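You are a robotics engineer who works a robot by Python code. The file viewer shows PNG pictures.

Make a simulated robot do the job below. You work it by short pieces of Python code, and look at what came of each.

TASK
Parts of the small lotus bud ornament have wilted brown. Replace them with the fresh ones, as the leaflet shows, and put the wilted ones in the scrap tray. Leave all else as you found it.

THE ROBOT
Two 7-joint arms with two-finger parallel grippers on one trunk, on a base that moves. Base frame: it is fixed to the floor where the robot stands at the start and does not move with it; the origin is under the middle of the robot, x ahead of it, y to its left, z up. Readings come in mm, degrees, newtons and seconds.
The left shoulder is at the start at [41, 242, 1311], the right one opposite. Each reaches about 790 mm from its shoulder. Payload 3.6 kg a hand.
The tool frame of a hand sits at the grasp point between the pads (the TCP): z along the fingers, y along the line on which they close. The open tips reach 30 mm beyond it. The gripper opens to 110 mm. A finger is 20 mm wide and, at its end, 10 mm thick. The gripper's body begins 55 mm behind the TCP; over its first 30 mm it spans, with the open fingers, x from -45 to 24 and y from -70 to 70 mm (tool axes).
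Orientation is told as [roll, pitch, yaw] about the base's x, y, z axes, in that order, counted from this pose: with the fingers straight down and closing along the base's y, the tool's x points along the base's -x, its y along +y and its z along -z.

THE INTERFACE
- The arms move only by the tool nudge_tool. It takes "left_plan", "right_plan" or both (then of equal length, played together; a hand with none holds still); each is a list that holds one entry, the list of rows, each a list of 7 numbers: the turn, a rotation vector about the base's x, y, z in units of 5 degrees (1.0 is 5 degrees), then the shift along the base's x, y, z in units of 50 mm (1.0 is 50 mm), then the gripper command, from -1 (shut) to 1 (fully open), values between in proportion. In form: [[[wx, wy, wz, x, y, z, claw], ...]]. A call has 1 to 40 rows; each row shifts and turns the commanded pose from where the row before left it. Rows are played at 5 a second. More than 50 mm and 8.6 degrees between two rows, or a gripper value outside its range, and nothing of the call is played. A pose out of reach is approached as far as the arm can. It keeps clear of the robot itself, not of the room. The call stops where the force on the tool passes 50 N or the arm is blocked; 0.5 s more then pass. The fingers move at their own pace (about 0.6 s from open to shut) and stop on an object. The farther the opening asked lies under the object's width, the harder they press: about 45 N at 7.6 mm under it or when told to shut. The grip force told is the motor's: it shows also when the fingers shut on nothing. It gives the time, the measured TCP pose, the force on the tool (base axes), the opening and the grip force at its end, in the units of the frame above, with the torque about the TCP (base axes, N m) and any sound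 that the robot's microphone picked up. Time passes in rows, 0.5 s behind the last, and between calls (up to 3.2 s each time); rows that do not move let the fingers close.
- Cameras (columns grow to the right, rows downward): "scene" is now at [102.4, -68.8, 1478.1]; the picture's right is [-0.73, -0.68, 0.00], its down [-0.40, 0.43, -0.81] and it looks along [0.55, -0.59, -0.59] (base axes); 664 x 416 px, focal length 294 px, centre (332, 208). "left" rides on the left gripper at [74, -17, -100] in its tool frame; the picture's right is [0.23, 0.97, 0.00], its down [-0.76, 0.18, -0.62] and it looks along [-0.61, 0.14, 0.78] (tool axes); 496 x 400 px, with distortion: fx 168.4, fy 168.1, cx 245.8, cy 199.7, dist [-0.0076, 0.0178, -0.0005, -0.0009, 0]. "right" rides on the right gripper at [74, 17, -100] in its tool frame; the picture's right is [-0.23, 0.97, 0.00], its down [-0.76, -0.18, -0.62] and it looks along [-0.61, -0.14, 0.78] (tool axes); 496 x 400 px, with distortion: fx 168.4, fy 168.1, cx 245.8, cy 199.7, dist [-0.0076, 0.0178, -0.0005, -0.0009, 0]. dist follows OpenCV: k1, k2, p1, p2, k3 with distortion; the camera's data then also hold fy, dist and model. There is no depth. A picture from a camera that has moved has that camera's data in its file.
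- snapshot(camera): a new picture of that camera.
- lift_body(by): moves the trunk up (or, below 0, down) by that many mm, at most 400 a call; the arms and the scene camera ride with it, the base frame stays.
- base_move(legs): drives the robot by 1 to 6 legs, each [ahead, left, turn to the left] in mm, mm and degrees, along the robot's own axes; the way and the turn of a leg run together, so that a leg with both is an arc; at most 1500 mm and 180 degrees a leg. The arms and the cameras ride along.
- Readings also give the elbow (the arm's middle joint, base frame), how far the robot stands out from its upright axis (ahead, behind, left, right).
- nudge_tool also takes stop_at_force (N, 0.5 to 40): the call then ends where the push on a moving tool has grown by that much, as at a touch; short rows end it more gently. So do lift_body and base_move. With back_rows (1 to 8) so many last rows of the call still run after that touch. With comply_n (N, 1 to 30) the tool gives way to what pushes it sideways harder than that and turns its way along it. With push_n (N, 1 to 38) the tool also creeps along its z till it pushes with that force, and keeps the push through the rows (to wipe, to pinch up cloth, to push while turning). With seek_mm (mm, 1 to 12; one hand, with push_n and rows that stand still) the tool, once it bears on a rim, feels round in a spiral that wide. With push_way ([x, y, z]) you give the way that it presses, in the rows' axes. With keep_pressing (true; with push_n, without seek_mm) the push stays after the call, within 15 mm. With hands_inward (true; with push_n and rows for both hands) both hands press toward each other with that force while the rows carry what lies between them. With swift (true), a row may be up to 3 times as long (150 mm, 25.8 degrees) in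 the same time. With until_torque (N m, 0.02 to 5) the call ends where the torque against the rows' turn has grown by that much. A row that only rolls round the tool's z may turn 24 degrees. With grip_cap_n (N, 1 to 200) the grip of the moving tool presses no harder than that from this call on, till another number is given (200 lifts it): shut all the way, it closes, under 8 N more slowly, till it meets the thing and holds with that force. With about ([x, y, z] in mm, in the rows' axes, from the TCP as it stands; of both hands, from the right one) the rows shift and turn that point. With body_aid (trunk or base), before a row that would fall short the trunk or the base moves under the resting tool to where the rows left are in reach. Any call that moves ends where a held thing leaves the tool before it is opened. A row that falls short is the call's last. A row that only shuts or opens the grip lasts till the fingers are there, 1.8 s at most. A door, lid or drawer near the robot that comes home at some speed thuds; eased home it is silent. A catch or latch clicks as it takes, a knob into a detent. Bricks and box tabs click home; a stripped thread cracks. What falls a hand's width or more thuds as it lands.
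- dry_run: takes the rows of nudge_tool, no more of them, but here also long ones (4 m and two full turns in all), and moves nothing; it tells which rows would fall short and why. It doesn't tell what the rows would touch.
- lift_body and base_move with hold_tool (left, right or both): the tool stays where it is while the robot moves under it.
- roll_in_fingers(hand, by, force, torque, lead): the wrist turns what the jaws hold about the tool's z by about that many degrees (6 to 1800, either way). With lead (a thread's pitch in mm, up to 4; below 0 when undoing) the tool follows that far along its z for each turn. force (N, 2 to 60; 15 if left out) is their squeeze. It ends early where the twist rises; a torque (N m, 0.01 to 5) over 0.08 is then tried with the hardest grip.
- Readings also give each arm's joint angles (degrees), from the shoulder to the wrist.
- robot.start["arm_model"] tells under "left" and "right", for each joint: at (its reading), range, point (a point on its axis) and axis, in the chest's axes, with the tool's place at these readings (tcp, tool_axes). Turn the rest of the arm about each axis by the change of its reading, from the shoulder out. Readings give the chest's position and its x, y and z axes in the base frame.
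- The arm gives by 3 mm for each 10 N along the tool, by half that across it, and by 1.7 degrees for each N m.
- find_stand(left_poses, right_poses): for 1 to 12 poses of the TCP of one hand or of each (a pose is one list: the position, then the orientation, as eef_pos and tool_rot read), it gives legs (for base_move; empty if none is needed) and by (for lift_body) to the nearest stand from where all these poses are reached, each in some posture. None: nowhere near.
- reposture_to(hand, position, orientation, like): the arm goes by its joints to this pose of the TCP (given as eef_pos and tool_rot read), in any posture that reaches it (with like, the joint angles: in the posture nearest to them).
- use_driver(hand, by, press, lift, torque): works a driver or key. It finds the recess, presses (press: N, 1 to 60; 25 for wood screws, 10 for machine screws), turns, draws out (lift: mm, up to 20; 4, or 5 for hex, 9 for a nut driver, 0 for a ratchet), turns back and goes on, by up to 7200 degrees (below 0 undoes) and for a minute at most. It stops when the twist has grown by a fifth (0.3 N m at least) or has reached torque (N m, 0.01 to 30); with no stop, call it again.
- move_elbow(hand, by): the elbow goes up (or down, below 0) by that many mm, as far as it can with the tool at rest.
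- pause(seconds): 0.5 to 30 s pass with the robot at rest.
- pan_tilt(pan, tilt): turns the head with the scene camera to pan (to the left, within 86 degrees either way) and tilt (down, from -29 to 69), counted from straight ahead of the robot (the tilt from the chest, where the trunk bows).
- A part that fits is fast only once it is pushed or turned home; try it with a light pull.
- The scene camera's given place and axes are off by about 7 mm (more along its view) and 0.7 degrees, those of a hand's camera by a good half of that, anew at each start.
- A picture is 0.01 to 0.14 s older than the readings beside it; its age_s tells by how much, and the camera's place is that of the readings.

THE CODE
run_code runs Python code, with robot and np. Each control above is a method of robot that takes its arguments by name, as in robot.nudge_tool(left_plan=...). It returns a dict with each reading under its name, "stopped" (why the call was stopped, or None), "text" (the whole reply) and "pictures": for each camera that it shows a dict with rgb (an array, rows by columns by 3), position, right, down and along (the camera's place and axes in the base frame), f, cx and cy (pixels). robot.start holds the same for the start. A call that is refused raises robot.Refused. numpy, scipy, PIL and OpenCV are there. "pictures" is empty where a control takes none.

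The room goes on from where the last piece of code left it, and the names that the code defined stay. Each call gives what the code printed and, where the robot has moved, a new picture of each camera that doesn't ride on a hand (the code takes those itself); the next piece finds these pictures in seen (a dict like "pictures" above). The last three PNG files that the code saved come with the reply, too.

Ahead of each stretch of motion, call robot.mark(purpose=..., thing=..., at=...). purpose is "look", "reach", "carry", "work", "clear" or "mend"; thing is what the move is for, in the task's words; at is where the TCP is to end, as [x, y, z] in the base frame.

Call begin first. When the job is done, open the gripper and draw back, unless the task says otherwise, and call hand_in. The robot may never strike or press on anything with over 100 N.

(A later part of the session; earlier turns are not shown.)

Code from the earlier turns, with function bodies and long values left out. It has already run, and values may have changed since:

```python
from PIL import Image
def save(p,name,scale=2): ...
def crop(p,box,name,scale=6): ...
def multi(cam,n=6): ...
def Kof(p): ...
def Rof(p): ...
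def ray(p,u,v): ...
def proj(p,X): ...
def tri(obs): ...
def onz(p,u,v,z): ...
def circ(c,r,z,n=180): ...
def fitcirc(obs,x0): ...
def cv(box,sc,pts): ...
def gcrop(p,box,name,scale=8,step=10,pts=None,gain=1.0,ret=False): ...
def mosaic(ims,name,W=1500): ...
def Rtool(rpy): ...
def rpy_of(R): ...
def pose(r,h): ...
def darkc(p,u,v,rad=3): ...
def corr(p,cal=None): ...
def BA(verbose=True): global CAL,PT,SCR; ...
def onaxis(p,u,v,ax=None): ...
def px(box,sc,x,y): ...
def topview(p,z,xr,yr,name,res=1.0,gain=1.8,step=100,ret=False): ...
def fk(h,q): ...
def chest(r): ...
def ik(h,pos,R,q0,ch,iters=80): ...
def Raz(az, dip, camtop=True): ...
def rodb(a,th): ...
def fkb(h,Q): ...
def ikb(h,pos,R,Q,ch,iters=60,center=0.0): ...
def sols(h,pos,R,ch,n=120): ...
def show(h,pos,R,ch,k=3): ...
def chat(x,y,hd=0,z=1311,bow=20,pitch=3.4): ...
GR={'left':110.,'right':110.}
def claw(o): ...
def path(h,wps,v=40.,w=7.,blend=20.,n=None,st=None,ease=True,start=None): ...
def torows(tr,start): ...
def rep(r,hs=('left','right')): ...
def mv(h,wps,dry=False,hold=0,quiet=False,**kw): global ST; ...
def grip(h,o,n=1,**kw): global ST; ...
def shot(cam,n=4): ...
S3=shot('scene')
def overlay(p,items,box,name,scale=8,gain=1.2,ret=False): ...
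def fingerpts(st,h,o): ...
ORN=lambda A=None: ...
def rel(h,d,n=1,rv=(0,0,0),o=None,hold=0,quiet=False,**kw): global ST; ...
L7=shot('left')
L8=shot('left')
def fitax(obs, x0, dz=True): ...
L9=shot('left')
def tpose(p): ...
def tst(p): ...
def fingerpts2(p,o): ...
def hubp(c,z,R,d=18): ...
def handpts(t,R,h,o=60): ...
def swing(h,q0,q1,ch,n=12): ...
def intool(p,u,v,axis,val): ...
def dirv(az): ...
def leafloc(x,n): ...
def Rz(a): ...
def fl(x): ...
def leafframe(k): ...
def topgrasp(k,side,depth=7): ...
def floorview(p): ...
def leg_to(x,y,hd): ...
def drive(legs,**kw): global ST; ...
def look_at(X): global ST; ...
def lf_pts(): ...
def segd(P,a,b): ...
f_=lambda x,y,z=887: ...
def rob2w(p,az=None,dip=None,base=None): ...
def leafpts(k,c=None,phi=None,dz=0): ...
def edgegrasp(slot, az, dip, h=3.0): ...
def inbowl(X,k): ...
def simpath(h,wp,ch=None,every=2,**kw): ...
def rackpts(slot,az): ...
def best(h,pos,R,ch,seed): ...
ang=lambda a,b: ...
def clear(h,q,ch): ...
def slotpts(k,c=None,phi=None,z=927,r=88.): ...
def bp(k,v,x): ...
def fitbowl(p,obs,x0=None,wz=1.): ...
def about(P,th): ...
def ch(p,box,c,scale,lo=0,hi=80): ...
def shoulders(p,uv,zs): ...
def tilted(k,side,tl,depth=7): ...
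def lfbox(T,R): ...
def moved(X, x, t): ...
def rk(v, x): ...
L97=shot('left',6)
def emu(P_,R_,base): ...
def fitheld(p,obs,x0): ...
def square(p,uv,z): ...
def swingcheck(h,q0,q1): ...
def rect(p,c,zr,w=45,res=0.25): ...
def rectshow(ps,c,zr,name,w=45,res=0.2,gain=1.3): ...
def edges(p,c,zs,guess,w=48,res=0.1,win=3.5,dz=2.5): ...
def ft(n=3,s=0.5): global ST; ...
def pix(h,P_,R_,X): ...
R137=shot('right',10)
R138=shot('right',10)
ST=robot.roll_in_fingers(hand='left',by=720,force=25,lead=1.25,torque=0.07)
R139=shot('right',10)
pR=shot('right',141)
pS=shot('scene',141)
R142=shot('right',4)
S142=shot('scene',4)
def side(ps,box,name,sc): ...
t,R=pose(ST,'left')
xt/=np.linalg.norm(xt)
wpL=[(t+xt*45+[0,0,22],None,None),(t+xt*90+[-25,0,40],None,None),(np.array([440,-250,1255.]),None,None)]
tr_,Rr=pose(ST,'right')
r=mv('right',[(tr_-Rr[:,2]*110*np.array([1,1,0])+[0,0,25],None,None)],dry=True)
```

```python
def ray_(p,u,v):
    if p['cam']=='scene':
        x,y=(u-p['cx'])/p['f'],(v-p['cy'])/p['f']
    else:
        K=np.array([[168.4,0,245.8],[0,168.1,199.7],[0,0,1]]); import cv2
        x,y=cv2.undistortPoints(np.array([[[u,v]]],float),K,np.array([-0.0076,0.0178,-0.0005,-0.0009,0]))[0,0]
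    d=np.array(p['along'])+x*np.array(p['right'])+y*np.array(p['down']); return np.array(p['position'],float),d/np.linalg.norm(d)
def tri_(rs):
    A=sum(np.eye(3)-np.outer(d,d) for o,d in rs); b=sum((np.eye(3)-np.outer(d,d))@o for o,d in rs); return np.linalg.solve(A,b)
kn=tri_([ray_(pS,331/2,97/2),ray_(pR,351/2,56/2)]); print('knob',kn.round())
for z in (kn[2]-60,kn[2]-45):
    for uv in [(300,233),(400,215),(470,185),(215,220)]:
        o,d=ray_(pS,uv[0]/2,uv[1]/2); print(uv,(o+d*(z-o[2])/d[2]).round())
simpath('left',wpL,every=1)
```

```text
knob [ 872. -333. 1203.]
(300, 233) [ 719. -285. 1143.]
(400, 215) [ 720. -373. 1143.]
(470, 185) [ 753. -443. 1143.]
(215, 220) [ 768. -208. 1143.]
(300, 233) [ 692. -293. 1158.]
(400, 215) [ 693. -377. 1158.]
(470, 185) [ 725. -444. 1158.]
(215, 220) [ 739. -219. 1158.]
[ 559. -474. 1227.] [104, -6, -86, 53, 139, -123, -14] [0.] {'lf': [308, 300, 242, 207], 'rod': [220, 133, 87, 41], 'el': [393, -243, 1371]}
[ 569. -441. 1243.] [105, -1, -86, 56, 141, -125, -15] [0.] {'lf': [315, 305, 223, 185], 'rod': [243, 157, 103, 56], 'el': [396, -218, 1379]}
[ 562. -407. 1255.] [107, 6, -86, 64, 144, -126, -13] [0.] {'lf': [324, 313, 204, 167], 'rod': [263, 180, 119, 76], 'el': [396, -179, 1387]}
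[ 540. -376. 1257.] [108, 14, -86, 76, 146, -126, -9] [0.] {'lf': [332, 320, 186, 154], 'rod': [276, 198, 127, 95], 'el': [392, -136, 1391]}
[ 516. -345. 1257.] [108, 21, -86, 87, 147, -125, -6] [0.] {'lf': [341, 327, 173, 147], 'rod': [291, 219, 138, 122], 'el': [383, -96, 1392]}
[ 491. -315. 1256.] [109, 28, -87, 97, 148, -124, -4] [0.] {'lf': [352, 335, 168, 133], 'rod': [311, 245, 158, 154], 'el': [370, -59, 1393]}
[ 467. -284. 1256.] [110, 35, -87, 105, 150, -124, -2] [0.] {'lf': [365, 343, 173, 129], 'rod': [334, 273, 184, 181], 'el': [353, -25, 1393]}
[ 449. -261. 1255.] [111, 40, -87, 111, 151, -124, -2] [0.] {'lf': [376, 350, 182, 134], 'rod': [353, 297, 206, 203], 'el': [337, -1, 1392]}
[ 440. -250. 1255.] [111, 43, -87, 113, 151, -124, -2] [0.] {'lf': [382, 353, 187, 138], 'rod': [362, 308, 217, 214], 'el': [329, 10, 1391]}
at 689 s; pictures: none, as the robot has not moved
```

```python
robot.mark(purpose='clear',thing='lotus bud ornament',at=[440,-250,1255])
GR['left']=64
wpL=[(t+xt*45+[0,0,22],None,70),(t+xt*90+[-25,0,40],None,90),(np.array([440,-250,1255.]),None,110)]
trL,sL=path('left',wpL,v=36)
trR,sR=path('right',[(tr_-Rr[:,2]*110*np.array([1,1,0])+[0,0,25],None,110)],n=len(trL))
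rowsL=[[0,0,0,0,0,0,claw(64)]]*3+torows(trL,sL); rowsR=[[0,0,0,0,0,0,claw(40)]]*3+torows(trR,sR)
d=robot.dry_run(left_plan=[rowsL],right_plan=[rowsR]); print(d['text'])
assert 'short' not in d['text']
ST=robot.nudge_tool(left_plan=[rowsL],right_plan=[rowsR]); GR['left']=GR['right']=110
rep(ST,('left','right')); print(ST['stopped']); print([l for l in ST['text'].split('\n') if 'sound' in l or 'heard' in l])
S143=shot('scene',4); L143=shot('left',4); R143=shot('right',4)
def sv(p,name,sc=2,g=1.3):
    a=(255*(np.asarray(p['rgb']).clip(0,255)/255)**(1/g)).astype(np.uint8); I=Image.fromarray(a); I.resize((I.width*sc,I.height*sc),Image.LANCZOS).save(name)
sv(S143,'S143.png'); sv(L143,'L143.png'); sv(R143,'R143.png')
```

```text
every row is in reach
left pos [437.3, -248.2, 1254.7] rot [0.2, 0.6, -116.8] F [-0.1, -0.3, 0.0] T [0.01, 0.01, 0.01] open 109.6 gf 0.1 q [112, 44, -87, 114, 151, -123, -2] el [324, 14, 1393]
right pos [408.2, -754.8, 1230.2] rot [-0.2, 70.1, -150.2] F [0.0, 0.3, 1.0] T [-0.02, 0.01, 0.0] open 109.8 gf 0.1 q [-42, 59, 55, 143, 97, -46, -172] el [-1, -942, 1203]
  >> left joints allow a turn about the tool's z of: [190.0, -220.0]
  >> right joints allow a turn about the tool's z of: [340.0, 0.0]
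None
[]
at 693 s; pictures: scene, S143.png, L143.png, R143.png
```

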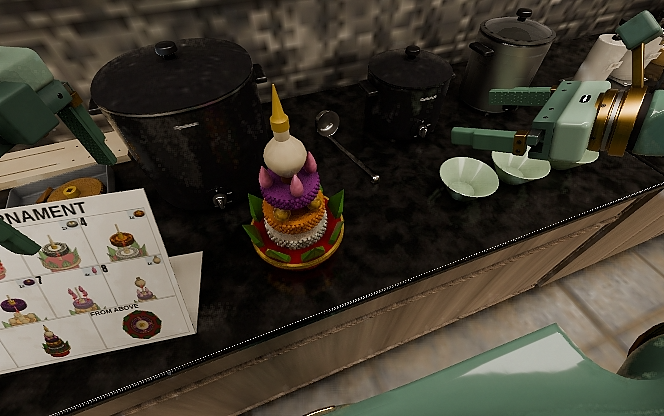

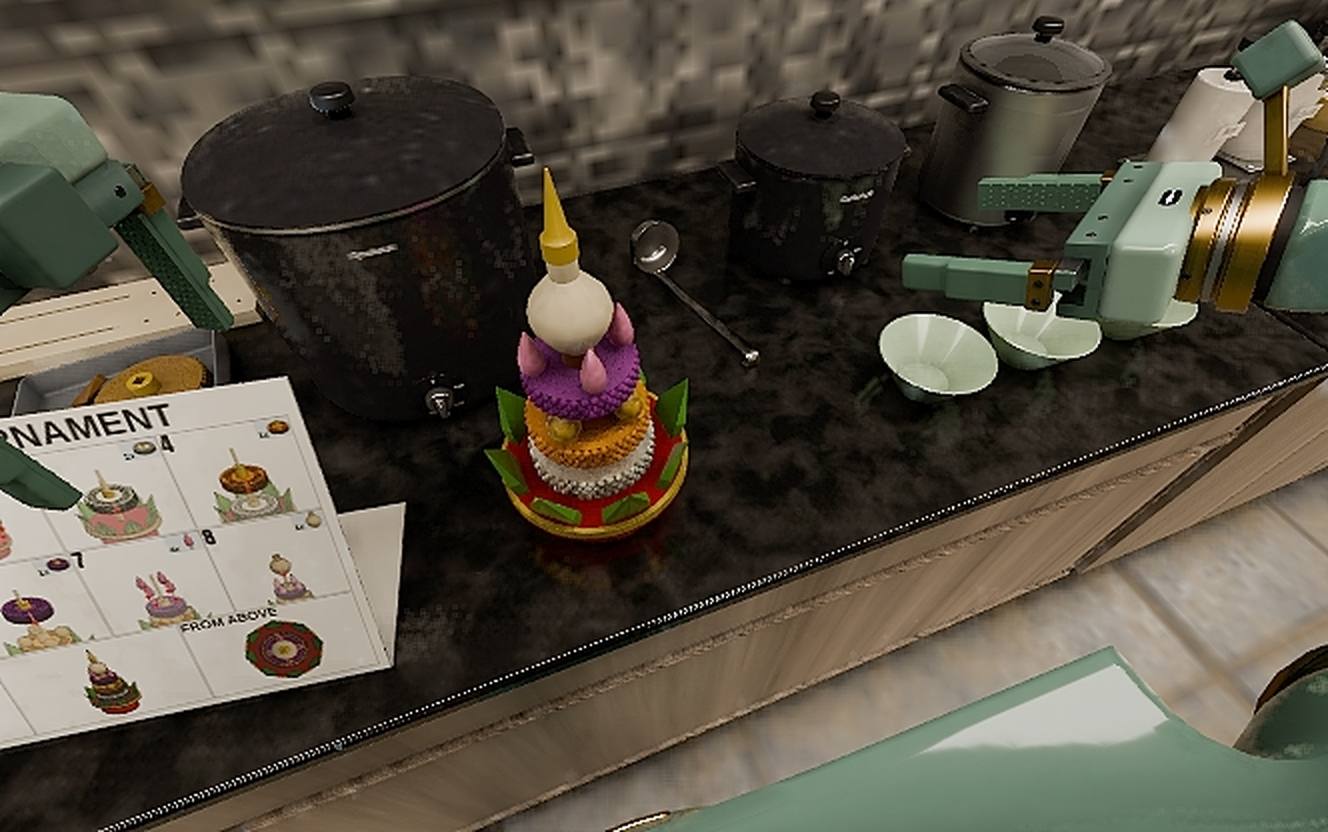

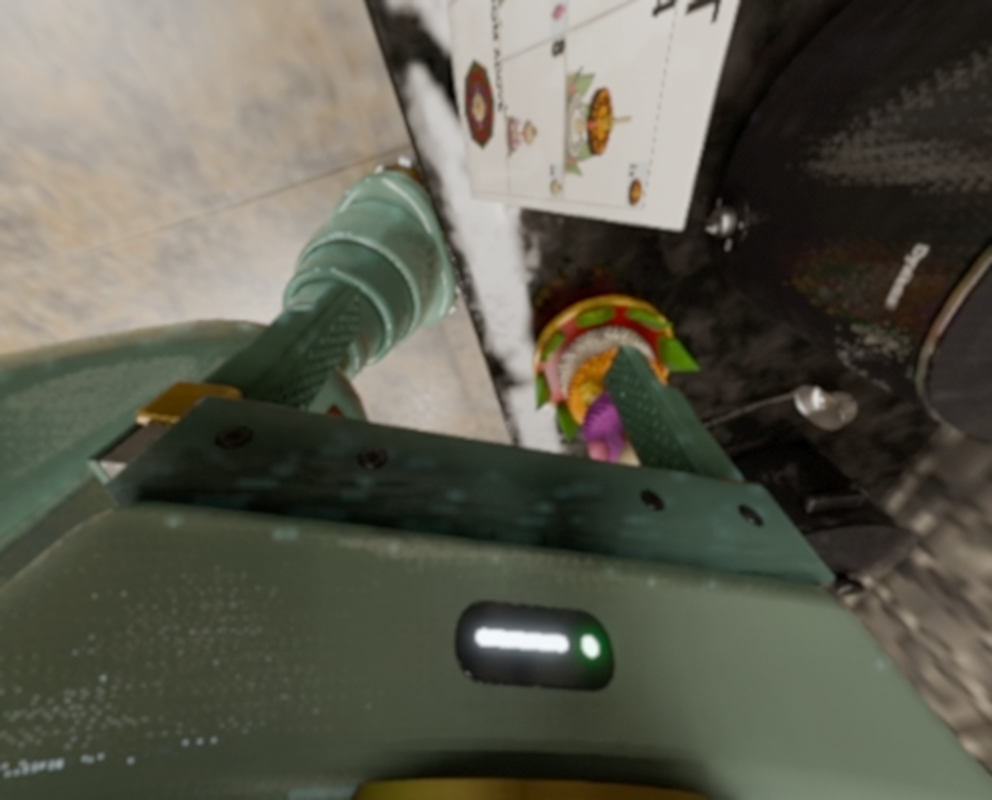

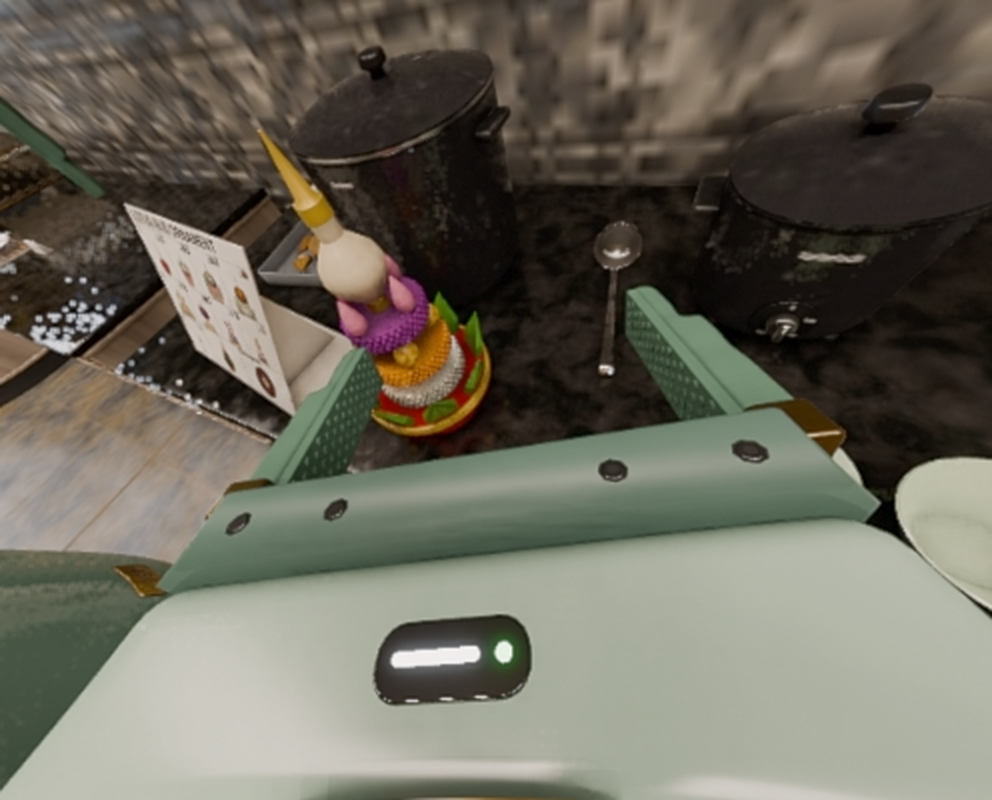

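```python
sv(S3,'Sold.png'); sv(L97,'L97.png')
def big(p,box,sc,g=1.4):
    a=(255*(np.asarray(p['rgb']).clip(0,255)/255)**(1/g)).astype(np.uint8); I=Image.fromarray(a).crop(box); return I.resize((I.width*sc,I.height*sc),Image.LANCZOS)
a=big(S143,(230,75,360,280),4); b=big(R143,(115,55,260,225),5)
im=Image.new('RGB',(a.width+b.width,max(a.height,b.height))); im.paste(a,(0,0)); im.paste(b,(a.width,0)); im.save('final.png')
```

```text
at 693 s; pictures: Sold.png, L97.png, final.png
```

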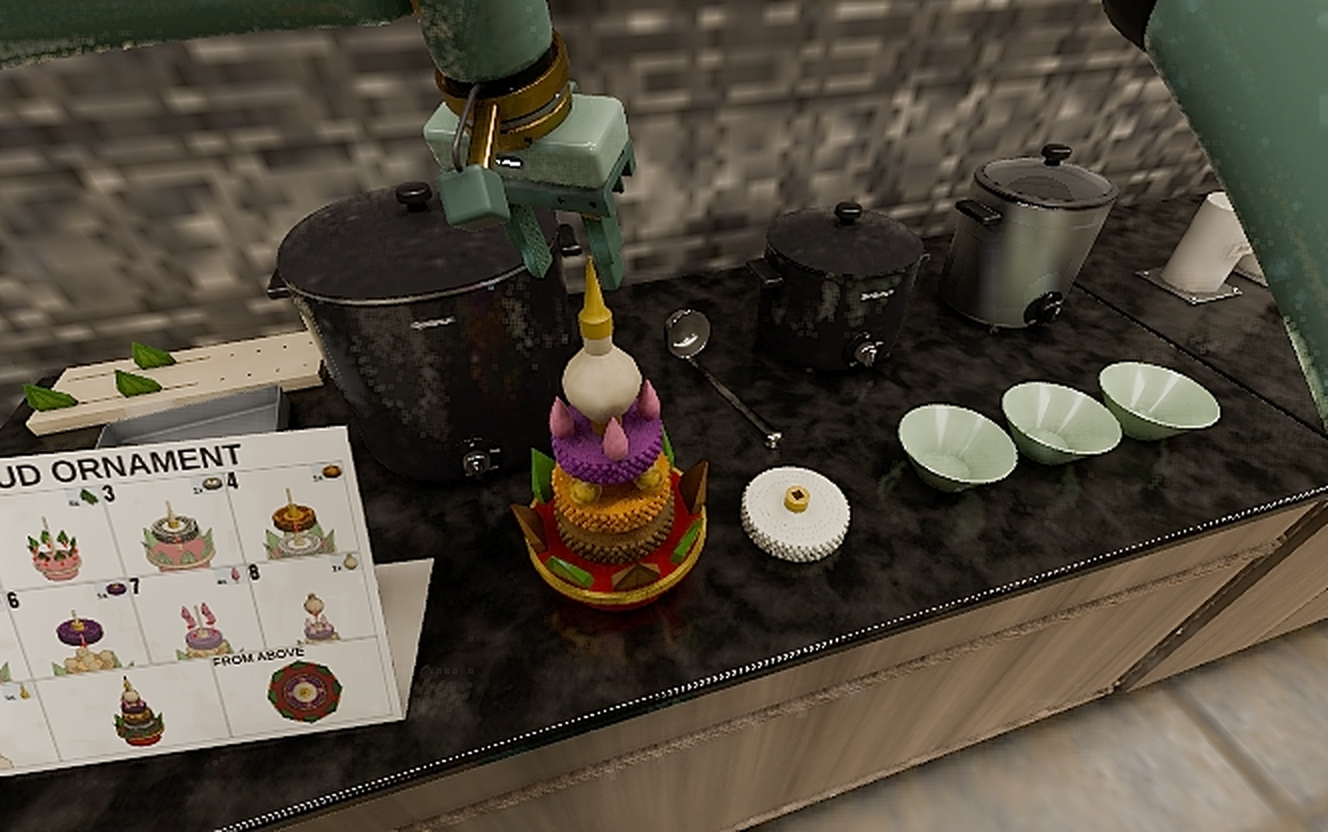

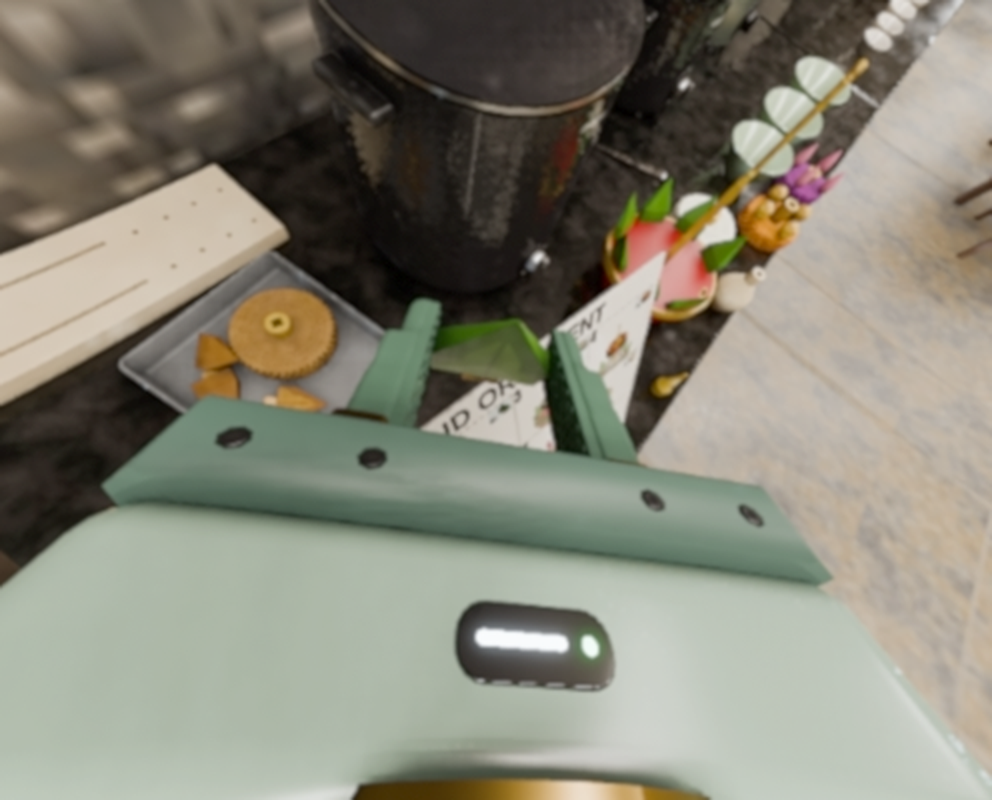

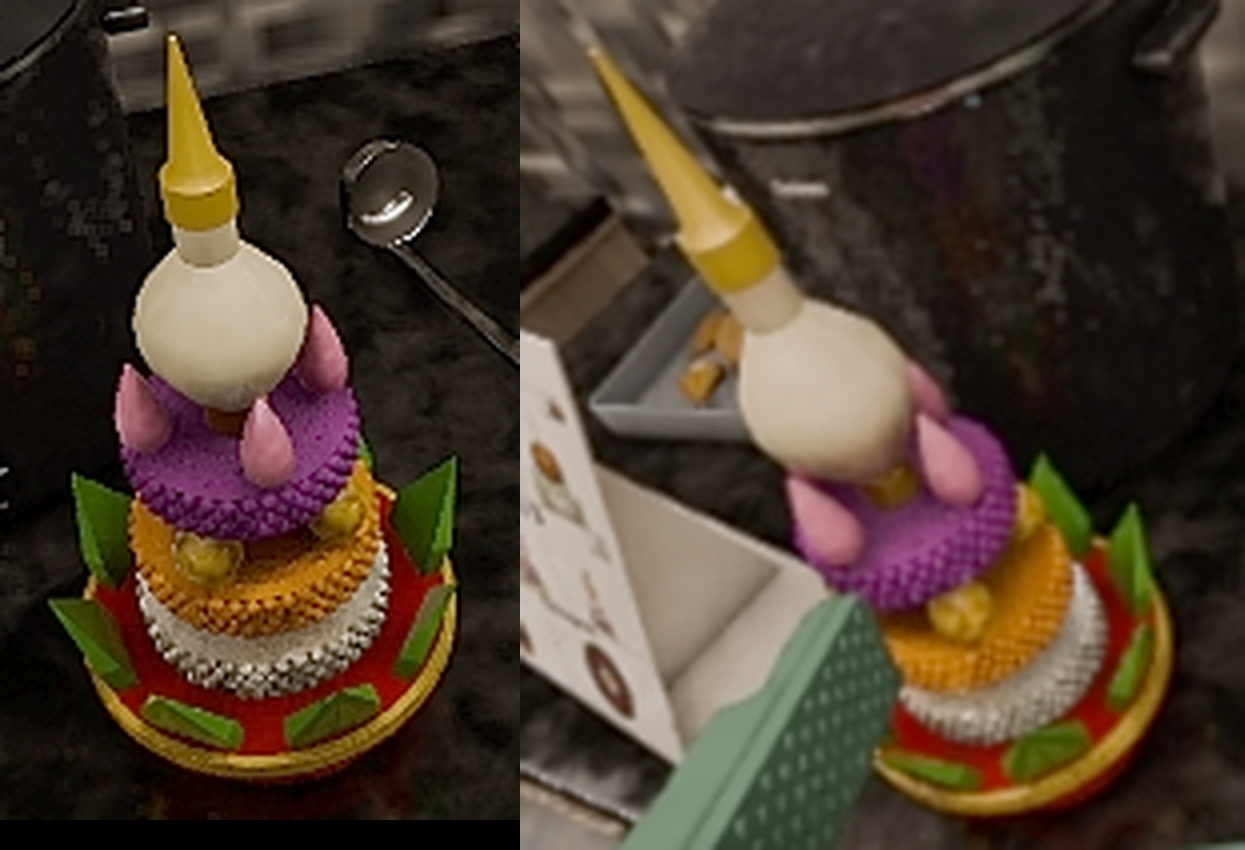

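Request:
hand_in()

```text
Handed in.
```

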